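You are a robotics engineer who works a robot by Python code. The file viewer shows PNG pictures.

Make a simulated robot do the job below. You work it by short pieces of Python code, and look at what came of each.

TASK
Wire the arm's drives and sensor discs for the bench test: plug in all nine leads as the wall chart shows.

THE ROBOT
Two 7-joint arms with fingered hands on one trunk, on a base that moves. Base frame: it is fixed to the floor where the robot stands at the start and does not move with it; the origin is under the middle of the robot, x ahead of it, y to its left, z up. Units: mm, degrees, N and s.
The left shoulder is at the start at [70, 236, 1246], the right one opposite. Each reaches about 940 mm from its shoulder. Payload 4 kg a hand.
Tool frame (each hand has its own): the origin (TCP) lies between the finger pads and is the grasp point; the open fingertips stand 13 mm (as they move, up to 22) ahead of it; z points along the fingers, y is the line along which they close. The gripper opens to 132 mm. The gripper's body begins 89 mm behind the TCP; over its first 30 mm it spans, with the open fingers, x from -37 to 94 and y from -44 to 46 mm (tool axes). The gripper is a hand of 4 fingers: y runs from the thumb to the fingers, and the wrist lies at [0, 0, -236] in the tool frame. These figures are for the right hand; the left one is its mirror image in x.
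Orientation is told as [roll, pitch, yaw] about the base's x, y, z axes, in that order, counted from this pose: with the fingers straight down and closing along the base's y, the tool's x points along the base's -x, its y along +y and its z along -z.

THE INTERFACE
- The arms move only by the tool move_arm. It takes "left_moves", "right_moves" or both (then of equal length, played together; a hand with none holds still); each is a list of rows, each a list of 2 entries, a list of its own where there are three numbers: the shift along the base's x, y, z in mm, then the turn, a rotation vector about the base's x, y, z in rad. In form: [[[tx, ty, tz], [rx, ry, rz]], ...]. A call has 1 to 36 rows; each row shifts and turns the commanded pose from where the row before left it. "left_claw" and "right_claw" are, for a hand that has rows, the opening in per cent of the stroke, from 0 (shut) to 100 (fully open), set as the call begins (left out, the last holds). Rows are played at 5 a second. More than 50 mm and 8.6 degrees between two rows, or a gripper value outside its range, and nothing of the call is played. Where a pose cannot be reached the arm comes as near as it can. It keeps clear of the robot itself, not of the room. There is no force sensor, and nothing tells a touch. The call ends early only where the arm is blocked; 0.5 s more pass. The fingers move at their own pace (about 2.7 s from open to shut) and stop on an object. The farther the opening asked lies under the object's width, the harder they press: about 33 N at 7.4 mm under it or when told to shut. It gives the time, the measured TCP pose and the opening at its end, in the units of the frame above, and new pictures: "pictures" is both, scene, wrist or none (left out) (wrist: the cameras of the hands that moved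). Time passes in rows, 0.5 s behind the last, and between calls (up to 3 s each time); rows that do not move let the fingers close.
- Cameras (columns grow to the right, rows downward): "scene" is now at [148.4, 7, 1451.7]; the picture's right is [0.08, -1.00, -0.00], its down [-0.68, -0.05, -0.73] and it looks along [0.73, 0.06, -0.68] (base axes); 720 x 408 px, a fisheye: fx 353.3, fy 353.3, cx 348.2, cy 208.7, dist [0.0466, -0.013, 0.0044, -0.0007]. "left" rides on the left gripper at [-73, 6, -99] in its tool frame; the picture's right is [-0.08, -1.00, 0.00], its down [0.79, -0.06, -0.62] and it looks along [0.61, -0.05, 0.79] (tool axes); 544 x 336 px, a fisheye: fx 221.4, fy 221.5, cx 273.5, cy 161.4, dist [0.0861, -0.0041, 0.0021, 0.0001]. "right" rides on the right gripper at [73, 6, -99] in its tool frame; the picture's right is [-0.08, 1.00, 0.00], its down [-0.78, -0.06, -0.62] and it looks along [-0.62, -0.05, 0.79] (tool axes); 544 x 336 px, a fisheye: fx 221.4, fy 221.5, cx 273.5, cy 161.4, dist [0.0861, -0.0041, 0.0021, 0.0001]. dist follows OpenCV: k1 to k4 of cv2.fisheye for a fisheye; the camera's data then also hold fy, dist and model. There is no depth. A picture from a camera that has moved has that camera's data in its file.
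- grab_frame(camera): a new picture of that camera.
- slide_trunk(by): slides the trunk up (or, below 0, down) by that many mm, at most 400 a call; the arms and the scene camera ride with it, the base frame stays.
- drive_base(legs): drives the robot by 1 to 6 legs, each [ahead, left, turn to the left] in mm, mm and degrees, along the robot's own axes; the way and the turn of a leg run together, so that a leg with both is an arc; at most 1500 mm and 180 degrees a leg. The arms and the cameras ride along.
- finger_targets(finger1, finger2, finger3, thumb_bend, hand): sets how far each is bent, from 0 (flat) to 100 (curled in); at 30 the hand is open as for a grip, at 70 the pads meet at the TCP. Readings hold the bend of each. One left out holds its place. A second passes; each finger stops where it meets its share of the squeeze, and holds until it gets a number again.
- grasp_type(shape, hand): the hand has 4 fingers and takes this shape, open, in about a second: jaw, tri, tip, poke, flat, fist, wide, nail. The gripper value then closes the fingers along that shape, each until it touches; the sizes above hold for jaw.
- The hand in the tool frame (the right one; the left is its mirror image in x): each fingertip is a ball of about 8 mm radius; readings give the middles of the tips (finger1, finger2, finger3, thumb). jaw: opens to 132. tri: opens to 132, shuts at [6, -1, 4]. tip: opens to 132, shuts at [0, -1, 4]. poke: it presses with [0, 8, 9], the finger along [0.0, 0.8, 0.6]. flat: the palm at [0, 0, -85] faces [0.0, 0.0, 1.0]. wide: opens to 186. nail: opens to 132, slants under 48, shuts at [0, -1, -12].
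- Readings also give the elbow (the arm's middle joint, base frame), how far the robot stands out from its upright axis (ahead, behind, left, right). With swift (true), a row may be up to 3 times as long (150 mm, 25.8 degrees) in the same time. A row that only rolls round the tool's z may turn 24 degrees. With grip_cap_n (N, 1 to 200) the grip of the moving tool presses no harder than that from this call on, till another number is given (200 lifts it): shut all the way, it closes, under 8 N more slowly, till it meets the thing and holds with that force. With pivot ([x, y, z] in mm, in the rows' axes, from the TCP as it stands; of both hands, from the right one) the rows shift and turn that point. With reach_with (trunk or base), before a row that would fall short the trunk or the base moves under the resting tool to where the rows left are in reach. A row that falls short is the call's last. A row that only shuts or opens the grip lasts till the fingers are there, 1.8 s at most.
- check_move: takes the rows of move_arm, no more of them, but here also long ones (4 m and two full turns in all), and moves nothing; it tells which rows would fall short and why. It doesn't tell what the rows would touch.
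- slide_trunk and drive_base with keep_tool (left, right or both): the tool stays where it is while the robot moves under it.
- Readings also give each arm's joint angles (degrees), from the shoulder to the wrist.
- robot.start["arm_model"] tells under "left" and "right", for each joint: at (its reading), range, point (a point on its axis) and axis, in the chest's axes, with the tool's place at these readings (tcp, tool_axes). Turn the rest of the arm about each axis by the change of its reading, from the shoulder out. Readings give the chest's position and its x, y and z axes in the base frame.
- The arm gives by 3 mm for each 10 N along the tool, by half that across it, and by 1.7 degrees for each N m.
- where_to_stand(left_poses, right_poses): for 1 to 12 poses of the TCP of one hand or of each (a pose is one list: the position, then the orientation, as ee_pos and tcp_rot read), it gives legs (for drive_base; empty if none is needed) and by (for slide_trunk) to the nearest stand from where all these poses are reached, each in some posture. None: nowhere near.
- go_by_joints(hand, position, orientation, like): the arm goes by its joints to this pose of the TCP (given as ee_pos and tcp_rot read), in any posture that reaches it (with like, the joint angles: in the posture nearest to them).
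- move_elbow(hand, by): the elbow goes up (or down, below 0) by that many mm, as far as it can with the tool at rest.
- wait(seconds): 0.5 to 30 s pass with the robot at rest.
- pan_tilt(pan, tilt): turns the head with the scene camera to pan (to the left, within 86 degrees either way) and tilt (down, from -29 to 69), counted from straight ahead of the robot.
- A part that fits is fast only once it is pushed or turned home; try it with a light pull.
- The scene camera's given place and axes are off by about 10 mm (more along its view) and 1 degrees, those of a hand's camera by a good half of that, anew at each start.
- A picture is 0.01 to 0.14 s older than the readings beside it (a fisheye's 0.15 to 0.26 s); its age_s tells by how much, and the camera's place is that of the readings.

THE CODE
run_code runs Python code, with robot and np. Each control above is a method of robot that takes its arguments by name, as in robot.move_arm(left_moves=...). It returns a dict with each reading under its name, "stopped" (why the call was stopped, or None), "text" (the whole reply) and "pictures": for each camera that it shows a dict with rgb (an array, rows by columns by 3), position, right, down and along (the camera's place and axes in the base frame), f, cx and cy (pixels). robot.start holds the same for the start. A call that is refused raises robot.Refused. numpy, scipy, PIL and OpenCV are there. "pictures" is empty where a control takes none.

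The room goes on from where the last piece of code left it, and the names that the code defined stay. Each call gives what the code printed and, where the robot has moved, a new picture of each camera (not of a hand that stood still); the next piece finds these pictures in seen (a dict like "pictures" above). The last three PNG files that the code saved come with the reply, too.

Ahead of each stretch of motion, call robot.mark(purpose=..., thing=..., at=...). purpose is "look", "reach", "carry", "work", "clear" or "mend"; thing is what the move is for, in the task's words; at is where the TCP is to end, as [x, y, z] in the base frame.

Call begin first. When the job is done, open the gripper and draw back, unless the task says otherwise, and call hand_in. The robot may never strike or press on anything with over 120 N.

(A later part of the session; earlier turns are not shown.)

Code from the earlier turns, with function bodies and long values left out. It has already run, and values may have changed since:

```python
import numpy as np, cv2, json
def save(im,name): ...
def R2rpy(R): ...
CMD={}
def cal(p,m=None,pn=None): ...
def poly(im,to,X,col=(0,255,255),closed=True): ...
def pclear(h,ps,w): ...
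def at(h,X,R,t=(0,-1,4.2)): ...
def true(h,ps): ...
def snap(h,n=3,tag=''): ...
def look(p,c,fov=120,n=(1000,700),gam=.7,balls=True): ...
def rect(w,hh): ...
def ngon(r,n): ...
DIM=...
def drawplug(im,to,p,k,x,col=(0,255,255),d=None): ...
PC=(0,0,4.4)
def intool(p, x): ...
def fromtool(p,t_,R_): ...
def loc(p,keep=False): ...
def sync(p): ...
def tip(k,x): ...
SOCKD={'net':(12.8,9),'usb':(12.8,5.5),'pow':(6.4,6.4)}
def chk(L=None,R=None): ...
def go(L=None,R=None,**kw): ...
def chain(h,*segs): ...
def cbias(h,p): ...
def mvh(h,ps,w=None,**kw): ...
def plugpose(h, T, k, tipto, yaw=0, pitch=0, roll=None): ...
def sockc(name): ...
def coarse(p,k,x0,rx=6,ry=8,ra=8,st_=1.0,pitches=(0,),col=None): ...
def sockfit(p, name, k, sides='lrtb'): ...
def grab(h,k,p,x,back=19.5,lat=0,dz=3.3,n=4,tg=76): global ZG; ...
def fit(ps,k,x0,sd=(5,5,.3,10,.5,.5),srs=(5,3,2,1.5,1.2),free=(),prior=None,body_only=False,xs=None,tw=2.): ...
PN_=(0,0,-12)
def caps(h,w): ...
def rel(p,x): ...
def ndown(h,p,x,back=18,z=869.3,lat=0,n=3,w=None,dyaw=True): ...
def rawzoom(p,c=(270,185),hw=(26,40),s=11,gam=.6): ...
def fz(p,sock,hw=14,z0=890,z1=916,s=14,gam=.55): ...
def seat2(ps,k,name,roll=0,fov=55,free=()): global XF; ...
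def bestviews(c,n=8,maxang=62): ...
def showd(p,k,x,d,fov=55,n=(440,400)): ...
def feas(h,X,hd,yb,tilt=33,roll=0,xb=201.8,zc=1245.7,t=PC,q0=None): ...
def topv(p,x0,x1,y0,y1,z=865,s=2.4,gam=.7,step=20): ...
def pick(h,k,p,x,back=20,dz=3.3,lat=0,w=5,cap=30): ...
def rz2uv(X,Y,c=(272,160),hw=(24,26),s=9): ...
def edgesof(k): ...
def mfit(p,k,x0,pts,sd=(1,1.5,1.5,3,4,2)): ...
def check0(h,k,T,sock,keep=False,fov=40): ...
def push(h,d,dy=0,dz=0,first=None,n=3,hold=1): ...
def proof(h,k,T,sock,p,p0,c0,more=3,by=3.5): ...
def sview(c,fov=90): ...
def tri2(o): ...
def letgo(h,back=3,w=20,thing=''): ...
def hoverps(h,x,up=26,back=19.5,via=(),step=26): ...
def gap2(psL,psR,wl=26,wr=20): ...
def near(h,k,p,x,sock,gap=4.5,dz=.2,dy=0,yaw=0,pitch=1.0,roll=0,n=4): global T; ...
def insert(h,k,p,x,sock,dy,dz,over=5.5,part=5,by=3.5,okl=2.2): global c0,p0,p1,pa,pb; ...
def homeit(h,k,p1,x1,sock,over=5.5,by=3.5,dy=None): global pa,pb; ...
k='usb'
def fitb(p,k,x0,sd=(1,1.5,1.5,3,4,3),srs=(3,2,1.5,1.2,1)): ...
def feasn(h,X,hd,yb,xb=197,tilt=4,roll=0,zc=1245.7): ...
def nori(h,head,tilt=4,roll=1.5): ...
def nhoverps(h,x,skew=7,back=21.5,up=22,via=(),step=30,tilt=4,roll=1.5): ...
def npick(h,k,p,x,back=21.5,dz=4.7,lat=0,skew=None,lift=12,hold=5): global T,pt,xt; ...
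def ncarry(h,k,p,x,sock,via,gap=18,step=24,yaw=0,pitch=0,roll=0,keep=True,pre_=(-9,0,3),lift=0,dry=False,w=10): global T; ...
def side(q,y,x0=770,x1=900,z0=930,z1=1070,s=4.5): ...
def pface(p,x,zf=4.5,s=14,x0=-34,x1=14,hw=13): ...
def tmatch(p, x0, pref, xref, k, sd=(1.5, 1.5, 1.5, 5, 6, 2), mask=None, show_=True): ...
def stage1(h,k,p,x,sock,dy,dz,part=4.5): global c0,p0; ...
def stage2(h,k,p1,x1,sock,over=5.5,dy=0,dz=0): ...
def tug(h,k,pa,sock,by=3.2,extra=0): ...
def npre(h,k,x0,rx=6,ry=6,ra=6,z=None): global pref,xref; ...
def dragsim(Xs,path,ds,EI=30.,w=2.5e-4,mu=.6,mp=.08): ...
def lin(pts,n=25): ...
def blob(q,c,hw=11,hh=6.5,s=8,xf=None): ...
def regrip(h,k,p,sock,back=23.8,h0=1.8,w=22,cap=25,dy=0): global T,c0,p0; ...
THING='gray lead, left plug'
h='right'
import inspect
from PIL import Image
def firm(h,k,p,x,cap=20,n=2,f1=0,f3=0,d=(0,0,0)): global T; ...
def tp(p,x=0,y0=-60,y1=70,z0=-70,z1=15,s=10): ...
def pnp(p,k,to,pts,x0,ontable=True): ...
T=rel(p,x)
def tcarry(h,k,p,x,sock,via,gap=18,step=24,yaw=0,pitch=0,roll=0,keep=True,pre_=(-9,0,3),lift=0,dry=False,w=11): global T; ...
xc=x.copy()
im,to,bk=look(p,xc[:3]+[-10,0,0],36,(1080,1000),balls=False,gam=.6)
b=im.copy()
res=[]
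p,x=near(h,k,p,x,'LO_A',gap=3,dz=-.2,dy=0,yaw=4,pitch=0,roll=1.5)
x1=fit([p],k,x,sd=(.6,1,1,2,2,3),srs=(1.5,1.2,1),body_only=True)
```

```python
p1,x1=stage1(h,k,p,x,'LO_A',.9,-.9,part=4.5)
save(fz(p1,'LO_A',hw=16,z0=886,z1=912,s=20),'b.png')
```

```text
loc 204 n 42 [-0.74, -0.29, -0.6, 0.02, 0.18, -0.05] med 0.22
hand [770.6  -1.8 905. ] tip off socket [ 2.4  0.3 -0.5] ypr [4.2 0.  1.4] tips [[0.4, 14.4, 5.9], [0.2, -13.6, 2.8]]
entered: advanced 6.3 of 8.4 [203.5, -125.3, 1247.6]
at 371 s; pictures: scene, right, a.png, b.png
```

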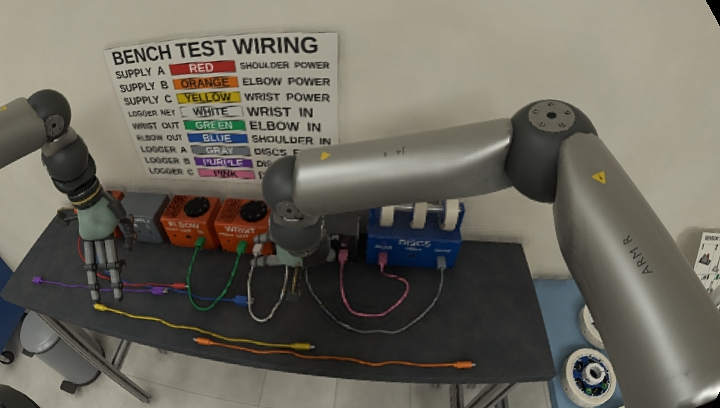

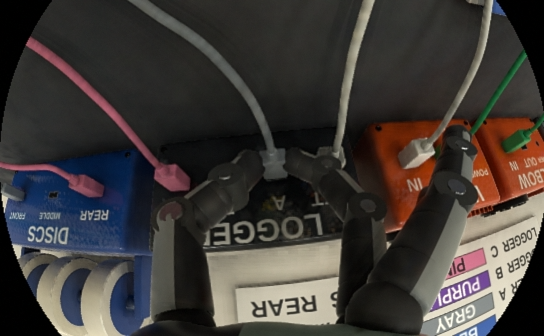

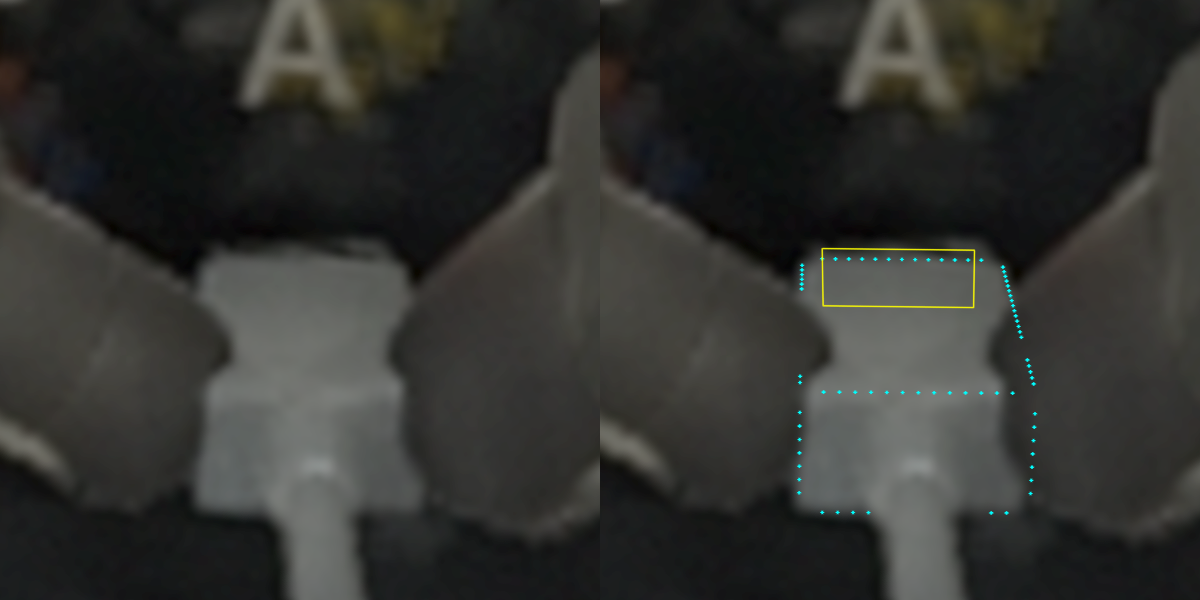

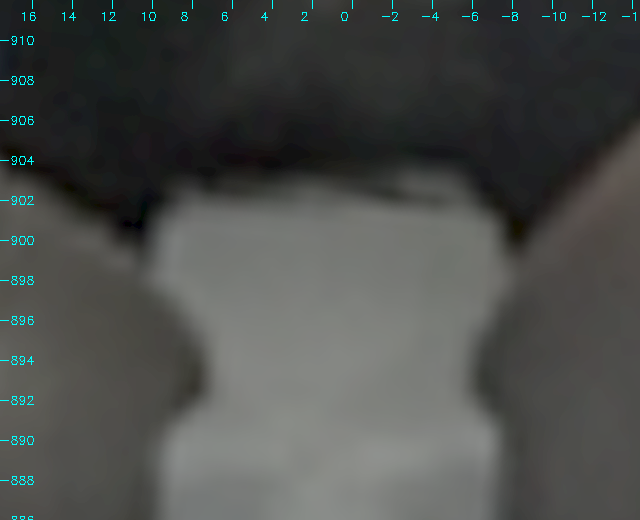

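```python
pa,xa=stage2(h,k,p1,x1,'LO_A',over=5.5)
```

```text
loc 205 n 46 [-0.27, -1.03, 0.23, 0.11, 0.14, 0.05] med 0.22
hand [777.8  -1.5 905.1] tip off socket [ 9.5  0.7 -0.6] ypr [ 4.4 -0.3  1.6] tips [[0.4, 14.4, 5.9], [0.2, -13.6, 2.8]]
pressed: depth 9.5 lag 5.1 [  4.6 -27.4   1.3] [  4.5 -27.8   1. ]
at 372 s; pictures: scene, right, a.png, b.png
```

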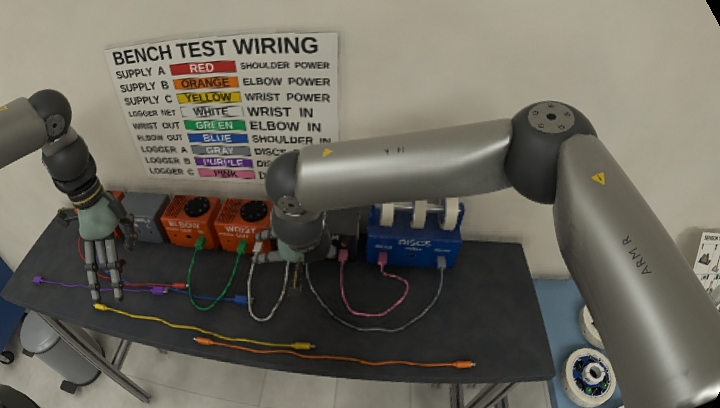

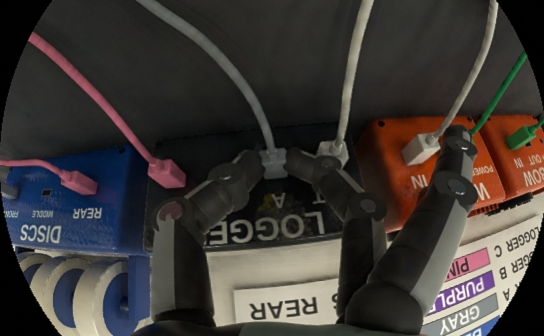

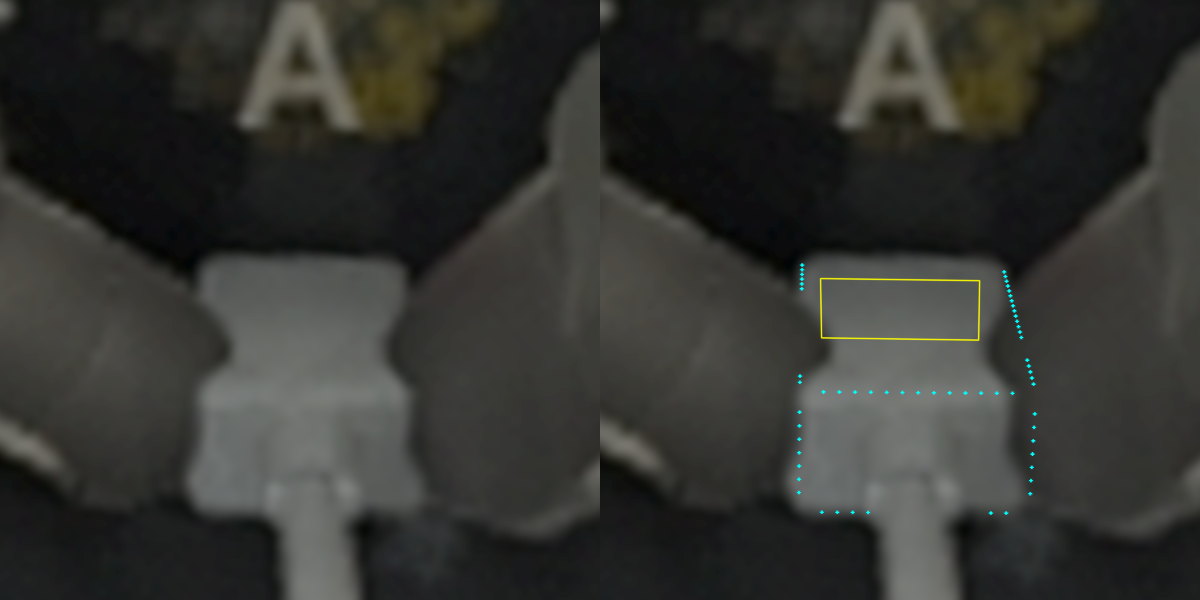

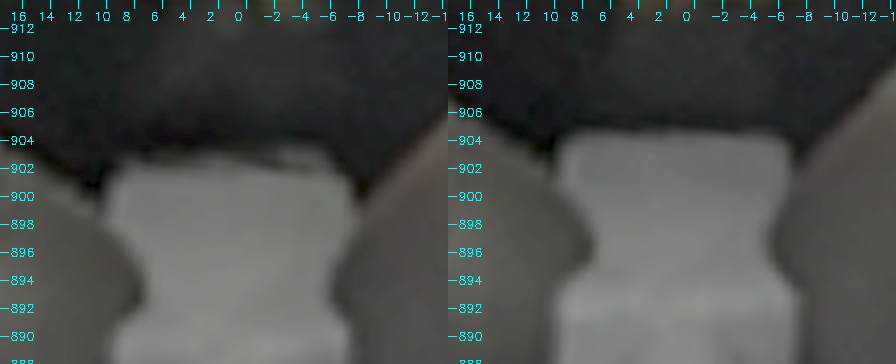

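```python
pb,xb=tug(h,k,pa,'LO_A',by=3.0,extra=1.0)
```

```text
loc 206 n 44 [0.36, -0.75, -0.56, 0.04, 0.21, -0.08] med 0.2
hand [777.1  -1.6 904.7] tip off socket [ 8.9  0.4 -0.8] ypr [4.1 0.1 1.6] tips [[0.4, 14.4, 5.9], [0.1, -14.1, 3.2]]
pull: hand moved -0.7 of -9.1
at 373 s; pictures: scene, a.png, b.png
```

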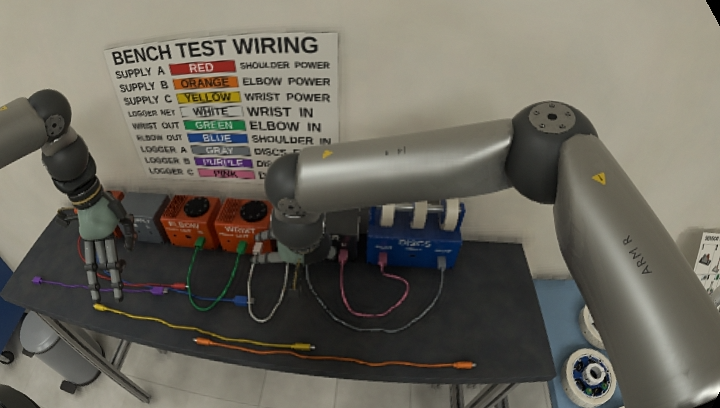

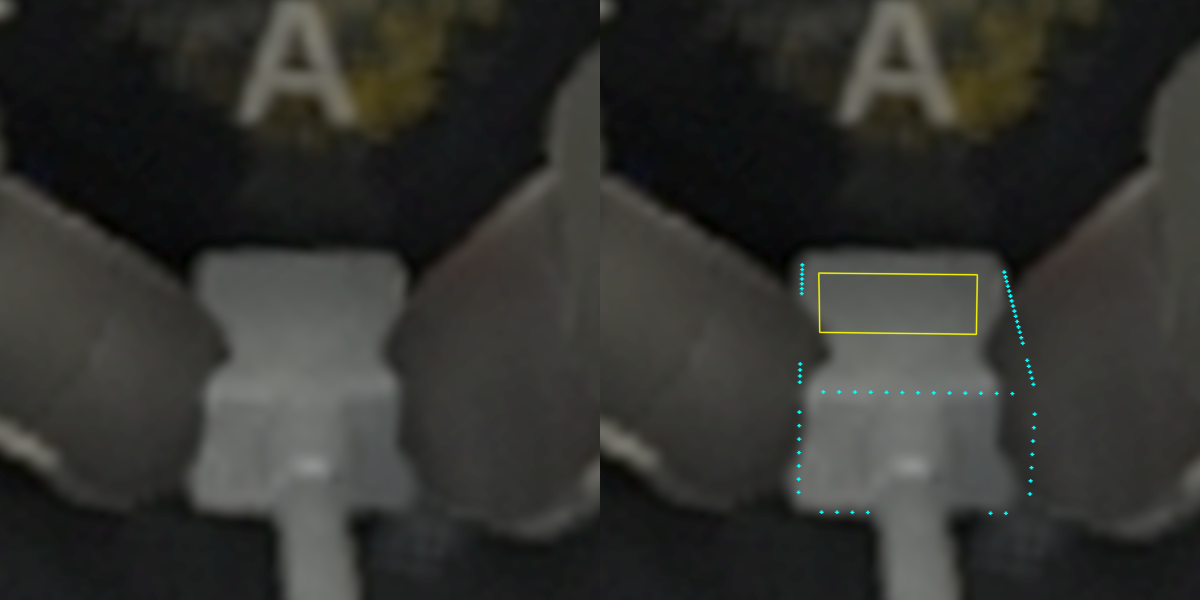

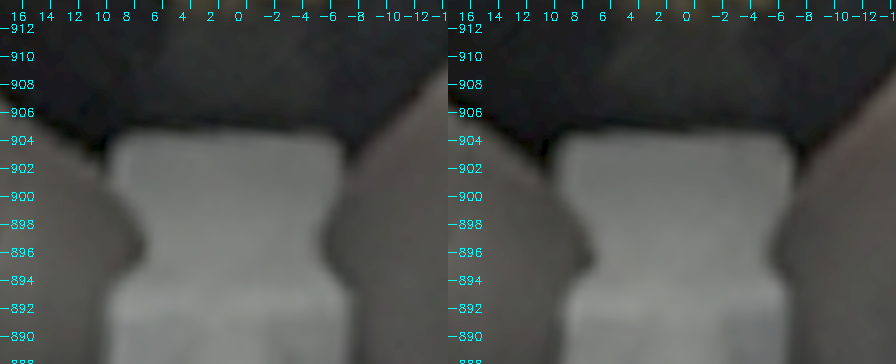

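```python
letgo(h,2.5,19.5)
c=CMD[h][0]; ps=chain(h,([(c+[-10,0,10],CMD[h][1]),(c+[-35,-4,40],CMD[h][1])],14)); mvh(h,ps,quiet=True)
q=snap(h); loc(q); sync(q); save(seat2([q],'usb','LO_A'),'a.png')
pl=snap('left'); loc(pl); sync(pl); save(topv(pl,560,800,60,460,z=864,s=3.4),'b.png')
sc=robot.grab_frame(camera='scene')['pictures']['scene']; Image.fromarray(sc['rgb'][170:400,0:560]).resize((1400,575),Image.LANCZOS).save('c.png')
```

```text
opened to 17.5 [1.0, 65.0, 0.0, 65.0]
loc 207 n 31 [-0.46, 0.03, 0.15, -0.02, 0.22, 0.02] med 0.22
fit usb [797.8, 1.5, 900.0, 3.0, -0.2, 0.5] sd [0.7, 0.2, 0.3, 0.6, 0.9, 1.3] inl 0.95
LO_A front of body off socket [-0.8 -0.1  0.1]
loc 208 n 41 [1.24, 0.73, 0.4, 0.01, 0.07, 0.04] med 0.12
at 375 s; pictures: scene, right, a.png, b.png, c.png
```

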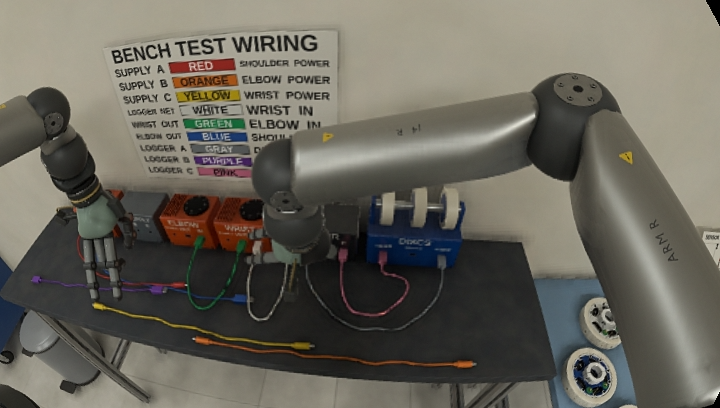

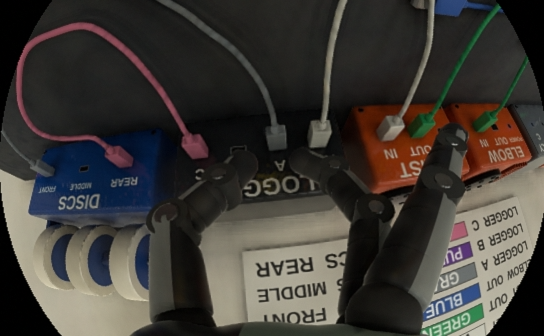

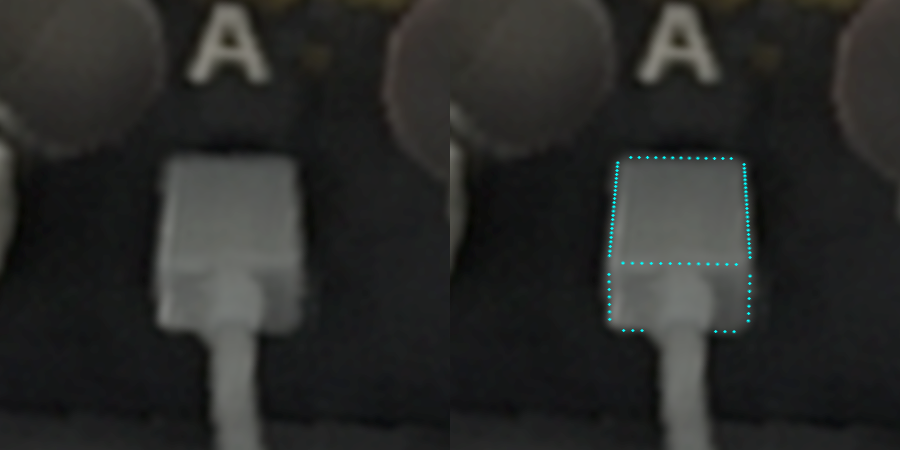

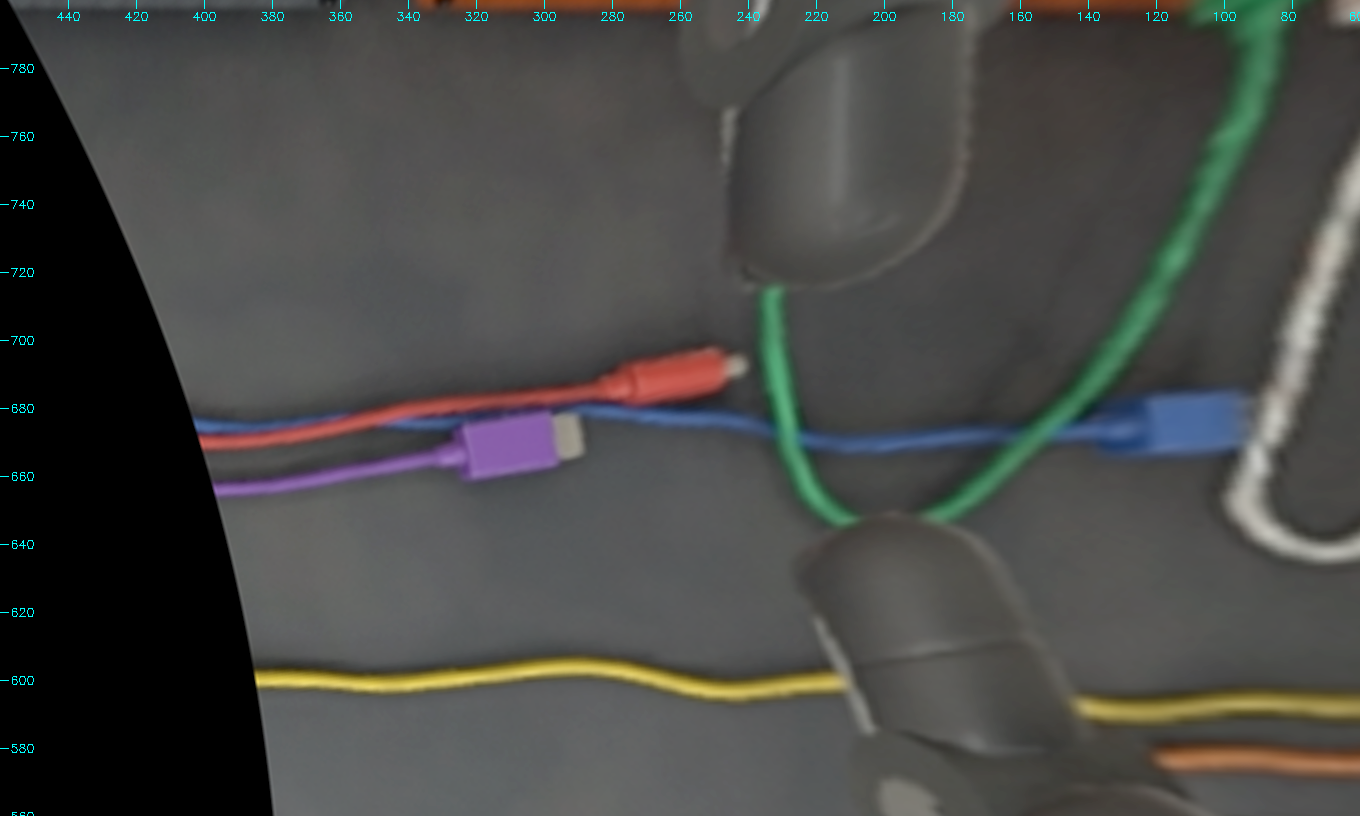

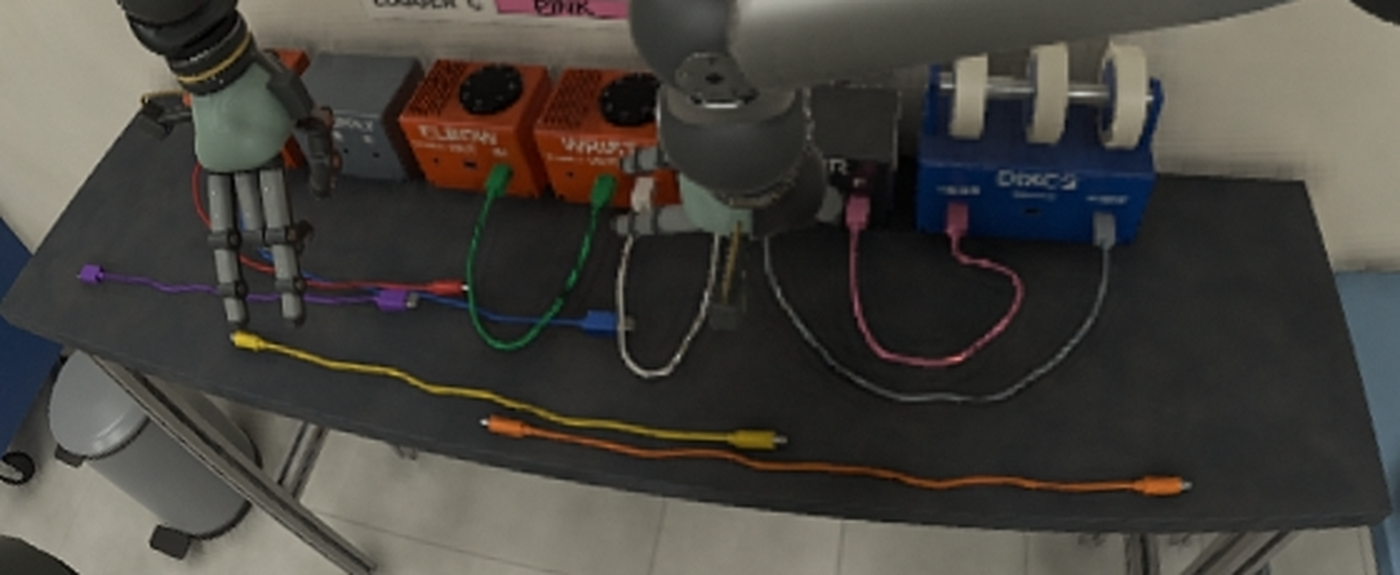

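```python
h='left'; k='usb'; THING='purple lead, right plug'
cbias('left',pl)
x=fit([pl],k,coarse(pl,k,np.r_[671,297,865.1,-83,0,0],rx=4,ry=4,ra=4),sd=(4,4,.3,6,.3,.5),srs=(1.5,1.2,1))
psL,G=nhoverps(h,x,skew=2,back=21,up=22,step=16,tilt=4,roll=1)
psR=chain('right',([at('right',(660,-60,1000),nori('right',10,22,2),PC),at('right',(560,-300,1040),nori('right',30,12,2),PC),at('right',(500,-440,1040),nori('right',40,8,2),PC)],42))
print(len(psL),len(psR),gap2(true('left',psL),true('right',psR)))
endL=at('left',(778,-212,904),nori('left',-5,10,2),PN_); print(gap2([endL],[psR[-1]]))
print(feasn('left',(637,315,870),-105,-130),feasn('left',(778,-212,904),-5,-130,tilt=10))
pclear('right',true('right',psR),20); pclear('left',true('left',psL),25); print(chk(psL,psR))
```

```text
bias [-1.1 -1.9  1. ]
fit usb [670.5, 299.4, 865.1, -80.4, -0.0, 0.0] sd [0.1, 0.2, 0.3, 0.5, 0.3, 0.5] inl 0.90
7 13 [221. 227. 238. 272. 309. 350. 392. 434. 477. 520. 564. 607. 650.]
[256.]
([110, 72, -130, 104, -68, 5, -75], 0.0) ([99, -8, -115, 69, -66, 8, 74], 0.0)
clear (box,table) {'thumb': (71.3, 90.3), 'finger': (76.3, 93.5), 'rear': (113.4, 103.4), 'front': (78.1, 123.4), 'cam': (194.8, 146.9), 'palm': (112.4, 183.0)}
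clear (box,table) {'thumb': (59.8, 20.9), 'finger': (143.5, 22.4), 'rear': (159.7, 22.7), 'front': (153.6, 25.9), 'cam': (117.5, 100.5), 'palm': (86.6, 102.9)}
right hand would fall short: row 8, 9, 10, 11, 12, 13 (row 8: joint 4 at its end (1 is at the shoulder); short by 8.0 mm and 1.0 degrees; the last pose is in reach with the trunk moved by -150.0 mm; with reach_with the robot looks for a place from which the rows are in reach)
left fingertips at the last pose, as now bent (base frame): [[563.0, 330.0, 890.0], [647.0, 319.0, 889.0], [573.0, 285.0, 889.0], [689.0, 324.0, 891.0]]
right fingertips at the last pose, as now bent (base frame): [[416.0, -380.0, 1057.0], [488.0, -427.0, 1041.0], [449.0, -350.0, 1064.0], [512.0, -456.0, 1041.0]]
False
at 375 s; pictures: scene
```

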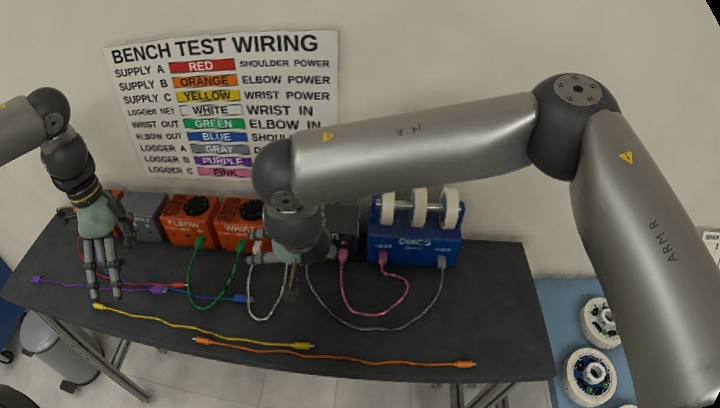

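```python
psR=chain('right',([at('right',(680,-80,985),nori('right',10,20,2),PC),at('right',(650,-300,990),nori('right',30,10,2),PC),at('right',(620,-490,990),nori('right',45,5,2),PC)],42))
print(len(psL),len(psR),gap2([endL],[psR[-1]])); pclear('right',true('right',psR),20)
# stretch the left path over the same time
psL,G=nhoverps(h,x,skew=2,back=21,up=22,step=9,tilt=4,roll=1); print(len(psL))
robot.mark(purpose='reach',thing=THING,at=list(G))
go(psL,psR)
p,x=npre(h,k,x)
save(topv(p,590,730,230,400,z=864,s=6),'b.png')
```

```text
7 13 [201.]
clear (box,table) {'thumb': (65.6, 86.0), 'finger': (70.7, 89.2), 'rear': (107.2, 99.4), 'front': (71.1, 118.7), 'cam': (187.3, 144.4), 'palm': (101.5, 179.3)}
11
t 378.6 stopped None base [196.6, -129.6, 0.1] chest [203.2, -126.6, 1247.2]
left [666.1, 321.0, 878.0] [1.1, 4.3, 98.0] w 25.5 q [111.0, 70.6, -127.3, 99.9, -69.9, 7.8, -54.1]
right [617.9, -492.9, 993.5] [2.2, -5.0, 44.7] w 21.0 q [125.2, 74.5, -118.8, 123.4, -84.2, 12.2, 2.8]
 err left [-1.9 -0.2 -0.1] [-0.3  0.1  0.3] None
 err right [-1.1 -0.6 -0.5] [ 0.1  0.1 -0.1] None
loc 209 n 15 [-1.5, 2.02, -0.88, -0.03, 0.03, 0.19] med 0.2
bias [-1.9 -1.4  0.5]
fit usb [670.8, 300.0, 865.0, -80.5, -0.2, 0.0] sd [0.1, 0.3, 0.3, 0.3, 0.3, 0.5] inl 0.86
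pinch in plug frame [-21.3  -1.2  25.5] plug ypr with hand upright [ 1.6 -4.4  1. ]
pinch [666.1 320.7 890.6] [[0.2, 19.9, -10.8], [-0.7, -22.7, -12.8]]
at 379 s; pictures: scene, right, left, a.png, b.png
```

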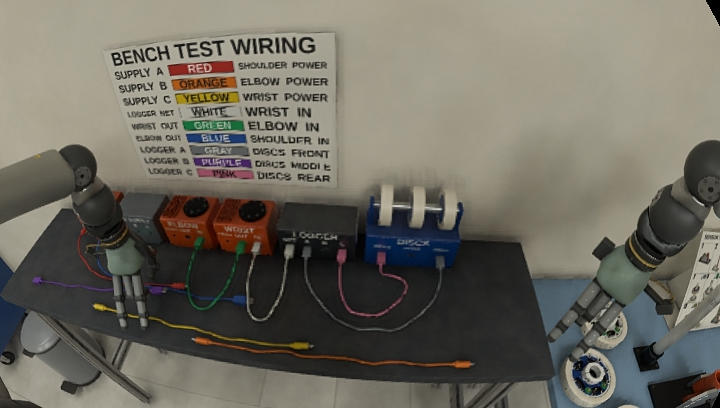

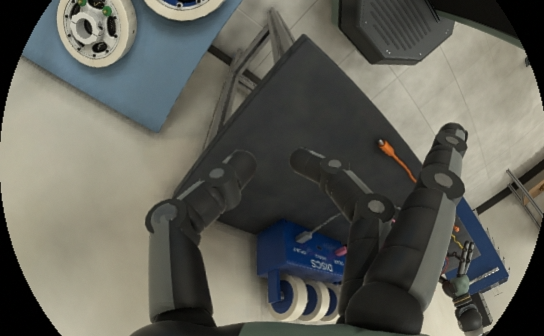

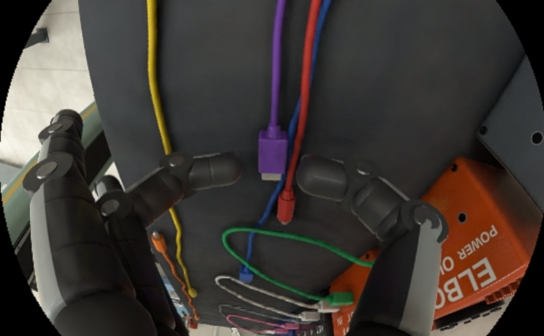

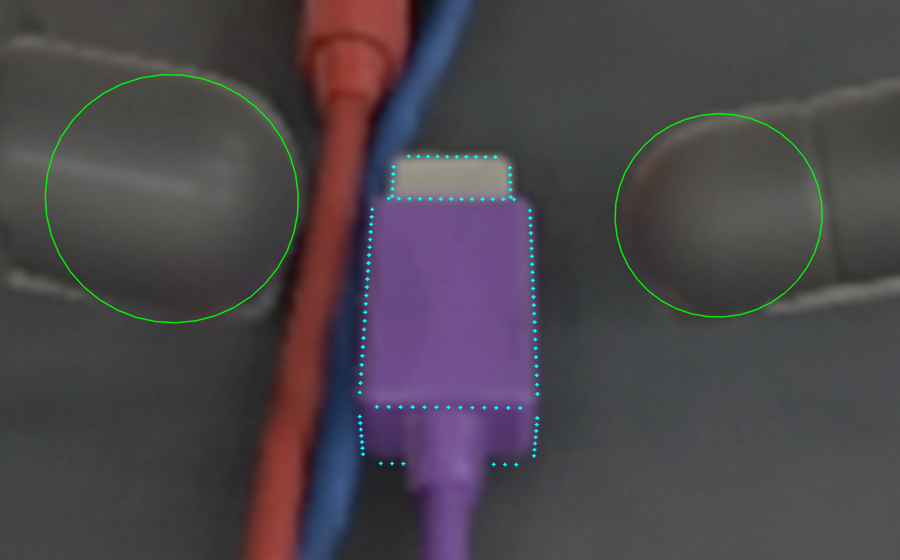

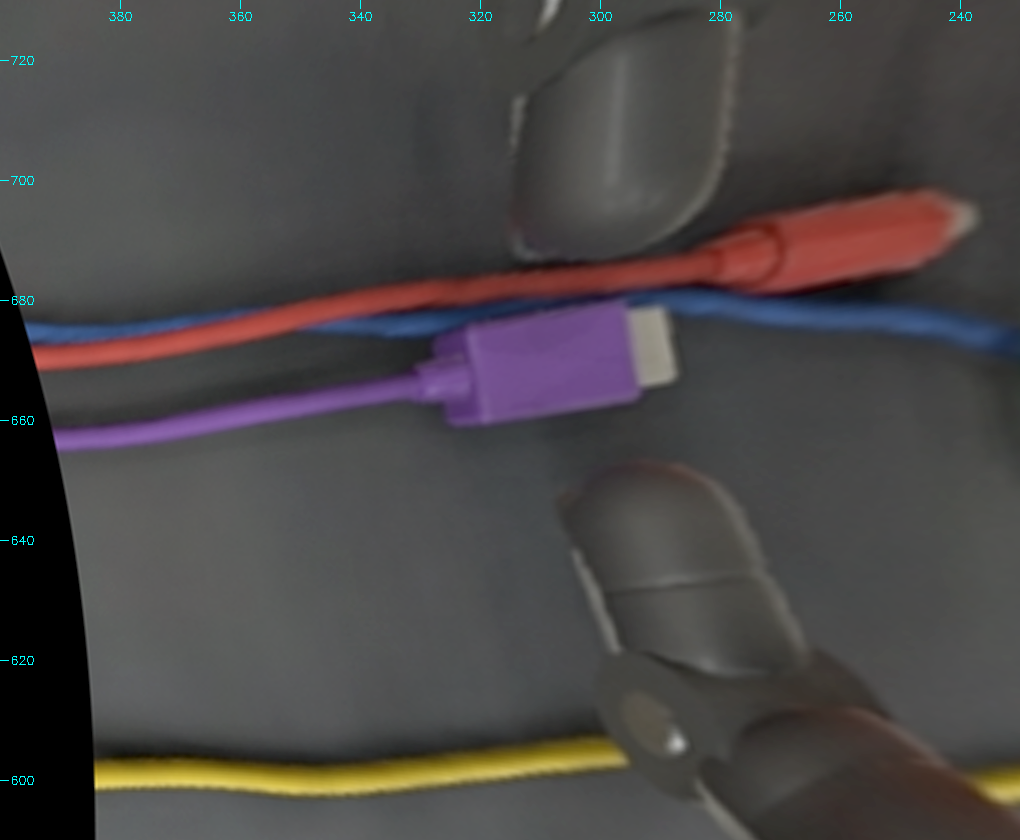

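```python
R_=CMD[h][1]; R2=nori(h,-90,4,1)
ps=chain(h,([at(h,(666,320.5,876.5),R_,PN_)],7.5),([at(h,(631.5,319.5,876.3),R2,PN_)],7)); ps+=[at(h,(636,319.5,878),R2,PN_)]
robot.mark(purpose='reach',thing=THING,at=[637,319,866])
mvh(h,ps)
p,x=npre(h,k,np.r_[638,298,865.1,-90,0,0],rx=6,ry=8,ra=14)
save(topv(p,580,720,230,400,z=864,s=6),'b.png')
```

```text
t 380.8 stopped None base [196.7, -129.6, 0.1] chest [202.7, -127.1, 1247.4]
left [636.6, 319.5, 865.3] [1.1, 4.3, 90.0] w 25.6 q [107.6, 75.1, -124.1, 104.4, -71.3, 4.4, -61.9]
 err left [-1.1 -0.6 -0.2] [-0.3  0.1 -0.1] None
loc 210 n 20 [0.51, -0.82, 0.57, 0.21, 0.02, -0.03] med 0.12
bias [-1.5 -0.1 -0.5]
fit usb [641.2, 298.1, 865.1, -88.2, -0.3, -0.1] sd [0.1, 0.3, 0.2, 0.2, 0.2, 0.4] inl 0.90
pinch in plug frame [-23.   -4.   11.7] plug ypr with hand upright [ 1.9 -4.5  1.1]
pinch [636.4 320.8 877. ] [[0.2, 19.9, -10.8], [-0.7, -22.7, -12.8]]
at 381 s; pictures: scene, left, a.png, b.png
```

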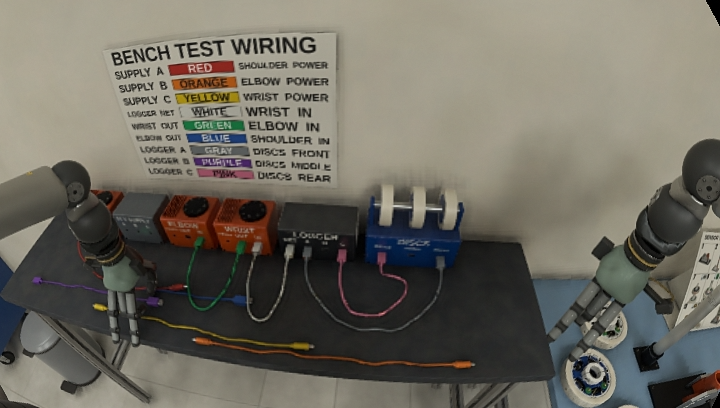

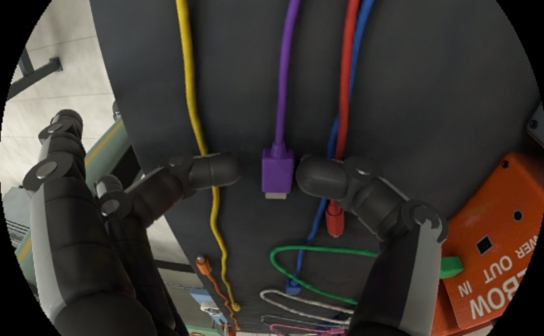

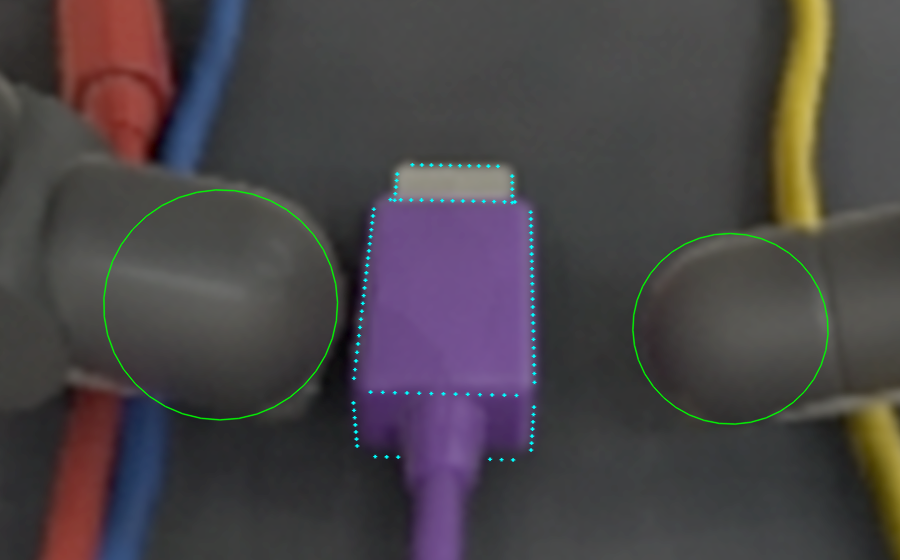

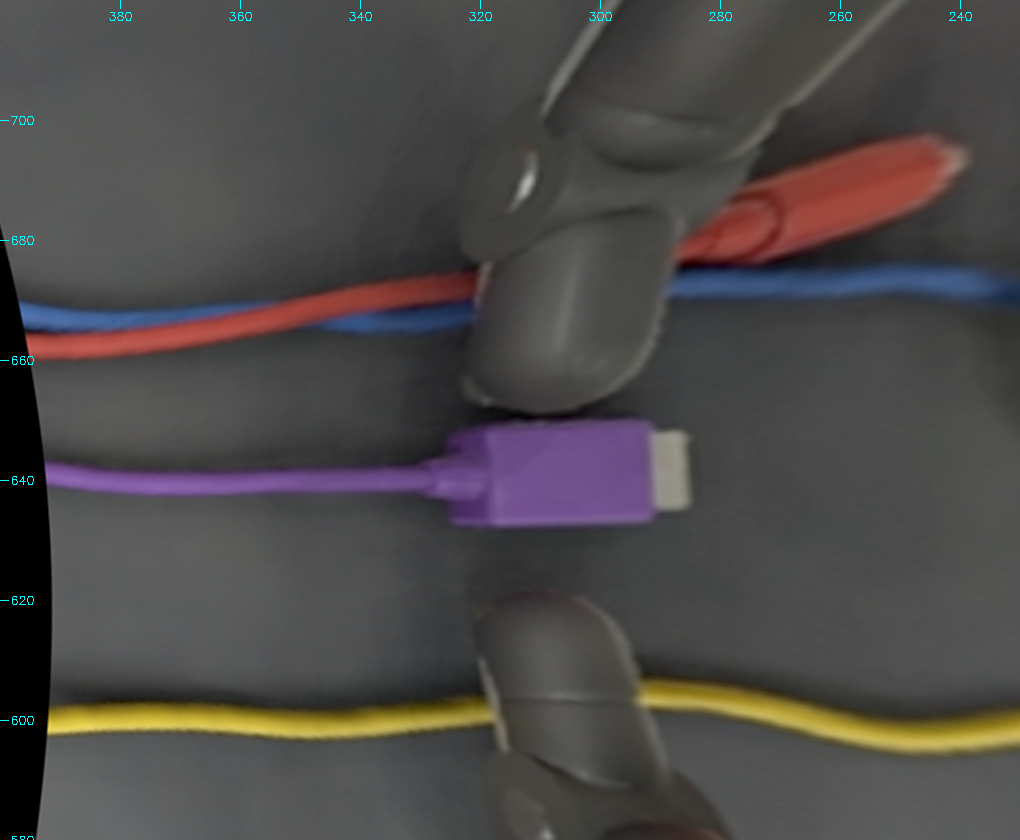

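```python
print(feasn('left',(633,318,870),-120,-130))
ps=chain(h,([at(h,(636,309.5,876.5),nori(h,-94,4,1),PN_),at(h,(620.5,310,876),nori(h,-108,4,1),PN_)],6)); ps+=[at(h,(628,315.5,877),nori(h,-113,4,1),PN_)]
mvh(h,ps)
p,x=npre(h,k,np.r_[626,299,865.1,-105,0,0],rx=6,ry=8,ra=16)
save(topv(p,570,710,230,400,z=864,s=6),'b.png')
```

```text
([110, 72, -130, 104, -69, 5, -90], 0.0)
t 382.5 stopped None base [196.7, -129.6, 0.1] chest [203.1, -127.1, 1247.4]
left [628.9, 312.6, 866.8] [0.8, 4.1, 67.2] w 25.6 q [107.6, 74.5, -123.9, 105.8, -72.7, 4.1, -82.8]
 err left [-0.1 -2.3  1.3] [-0.2 -0.1  0.1] None
loc 211 n 6 [0.16, 0.61, 0.6, -0.0, -0.03, 0.03] med 0.31
bias [-0.3 -1.5  0.2]
fit usb [628.2, 299.4, 865.0, -100.8, -0.3, -0.0] sd [0.1, 0.3, 0.3, 0.2, 0.3, 0.4] inl 0.76
pinch in plug frame [-14.7  -1.8  12.6] plug ypr with hand upright [12.1 -4.3  1.7]
pinch [629.2 314.1 877.7] [[0.2, 19.9, -10.8], [-0.7, -22.7, -12.8]]
at 382 s; pictures: scene, left, a.png, b.png
```

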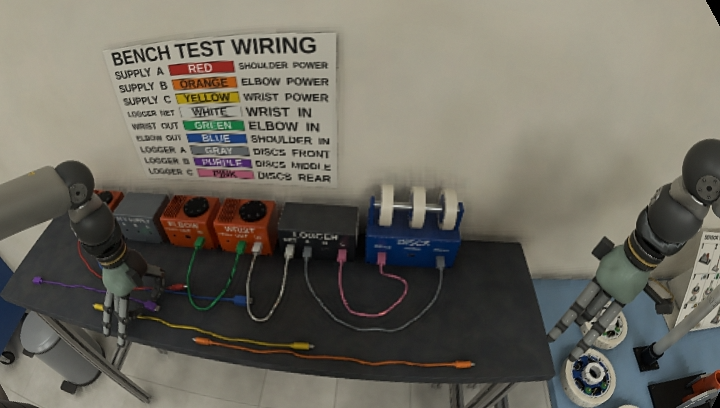

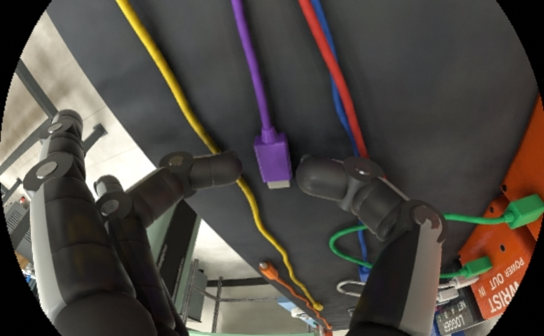

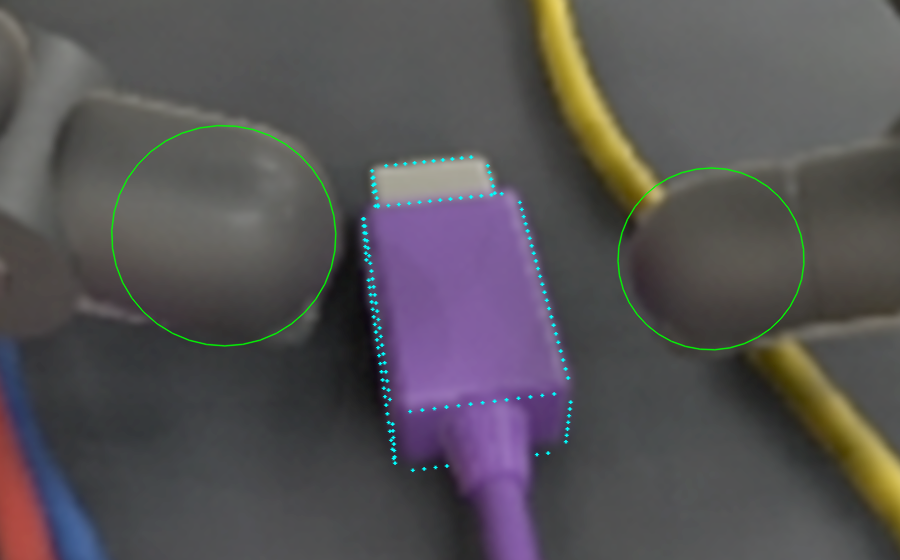

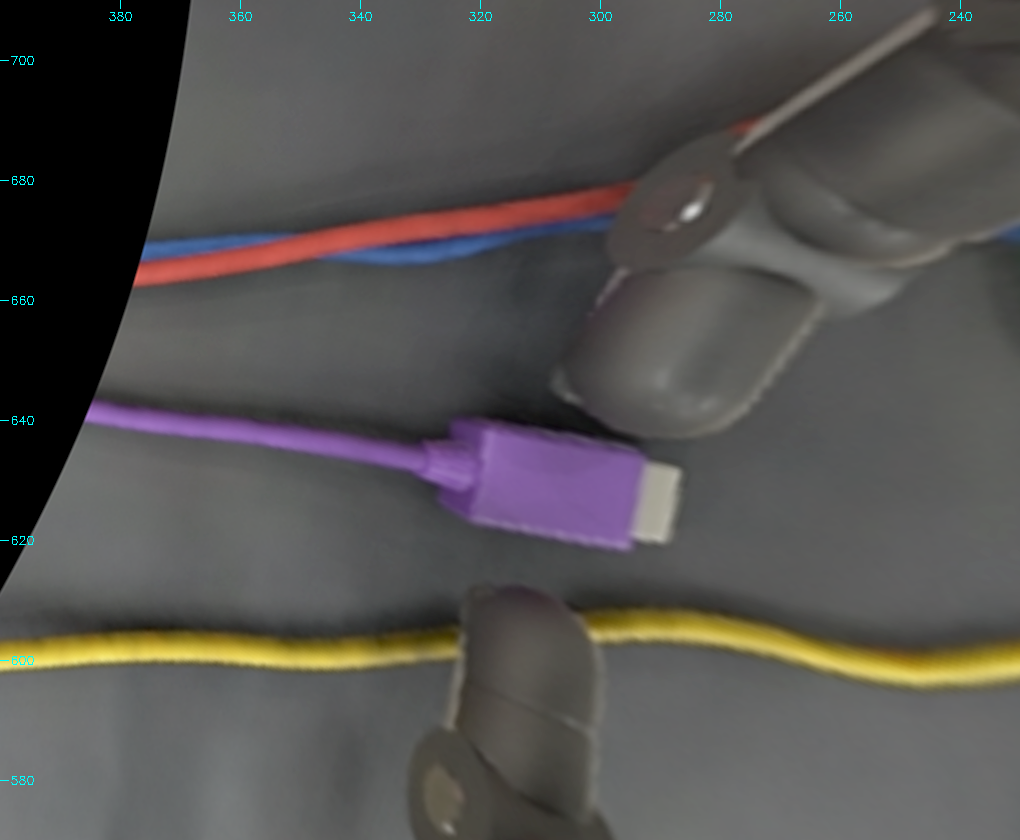

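```python
p,x=npick(h,k,p,x,back=21.3,skew=8,lift=12,hold=4)
```

```text
down by [ 3.   6.2 -8. ] turn 3.981541639115477
11.9 [11.0, 72.0, 21.0, 55.0]
loc 212 n 5 [-0.18, -0.22, 0.76, 0.06, -0.07, -0.02] med 0.21
fit usb [627.1, 298.5, 864.9, -102.5, -3.3, -0.1] sd [0.2, 0.6, 0.5, 0.4, 0.4, 0.9] inl 0.91
pinch in plug frame [-23.4  -1.6   4. ] plug ypr with hand upright [ 6.5 -7.4  1.7]
11.9 [22.0, 72.0, 22.0, 55.0]
loc 213 n 7 [-0.2, 0.53, 0.14, 0.0, -0.01, 0.05] med 0.3
fit usb [628.5, 298.5, 876.3, -102.5, -2.7, -0.7] sd [0.1, 0.4, 0.4, 0.3, 0.4, 0.9] inl 0.90
pinch in plug frame [-23.4  -1.5   4. ] plug ypr with hand upright [ 6.6 -6.8  0.8]
at 387 s; pictures: scene, left, a.png
```

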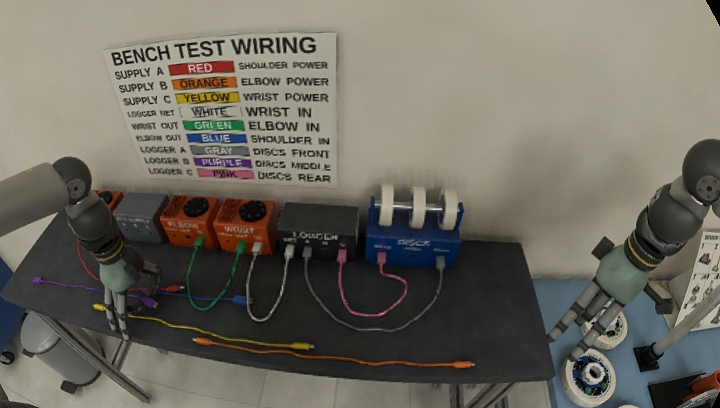

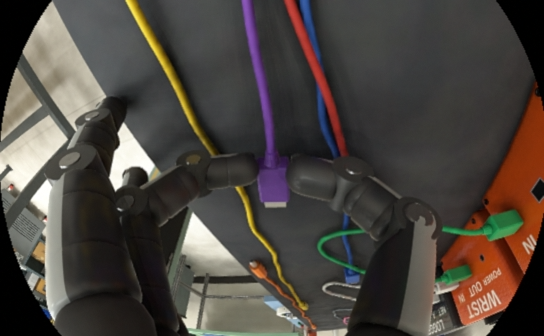

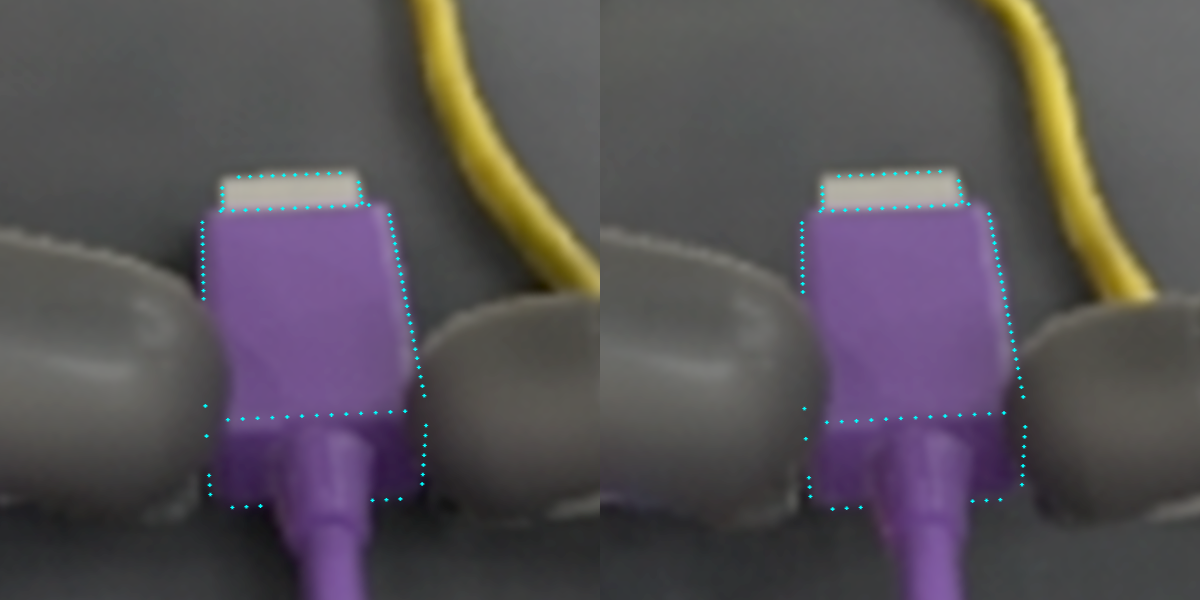

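```python
p,x=firm(h,k,p,x,d=(0,-6,8))
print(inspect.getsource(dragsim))
sc=grab('scene') if 'grab' in globals() else None
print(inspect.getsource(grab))
```

```text
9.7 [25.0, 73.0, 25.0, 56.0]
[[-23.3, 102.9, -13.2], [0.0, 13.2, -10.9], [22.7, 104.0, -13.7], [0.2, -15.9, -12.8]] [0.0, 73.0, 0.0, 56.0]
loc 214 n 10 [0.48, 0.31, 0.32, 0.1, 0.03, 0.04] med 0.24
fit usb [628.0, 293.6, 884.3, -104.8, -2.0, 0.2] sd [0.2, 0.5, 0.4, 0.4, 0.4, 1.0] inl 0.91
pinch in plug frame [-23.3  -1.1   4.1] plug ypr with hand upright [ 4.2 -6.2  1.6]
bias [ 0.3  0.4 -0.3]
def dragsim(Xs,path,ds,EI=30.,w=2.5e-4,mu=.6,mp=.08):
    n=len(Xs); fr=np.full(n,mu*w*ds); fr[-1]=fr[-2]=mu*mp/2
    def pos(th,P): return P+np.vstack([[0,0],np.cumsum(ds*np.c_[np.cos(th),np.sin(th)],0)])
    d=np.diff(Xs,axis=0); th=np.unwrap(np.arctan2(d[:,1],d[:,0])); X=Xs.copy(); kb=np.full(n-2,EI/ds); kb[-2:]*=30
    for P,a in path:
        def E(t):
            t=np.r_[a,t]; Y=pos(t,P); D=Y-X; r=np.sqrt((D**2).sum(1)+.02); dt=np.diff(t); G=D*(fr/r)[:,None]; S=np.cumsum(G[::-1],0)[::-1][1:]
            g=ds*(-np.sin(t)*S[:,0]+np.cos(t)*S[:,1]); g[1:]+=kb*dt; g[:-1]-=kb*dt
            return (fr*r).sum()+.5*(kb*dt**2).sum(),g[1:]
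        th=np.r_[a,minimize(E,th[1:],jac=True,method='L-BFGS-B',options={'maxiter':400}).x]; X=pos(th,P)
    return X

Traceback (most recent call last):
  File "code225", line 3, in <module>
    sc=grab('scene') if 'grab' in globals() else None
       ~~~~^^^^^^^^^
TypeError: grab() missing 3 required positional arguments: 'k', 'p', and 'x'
at 389 s; pictures: scene, left, a.png
```

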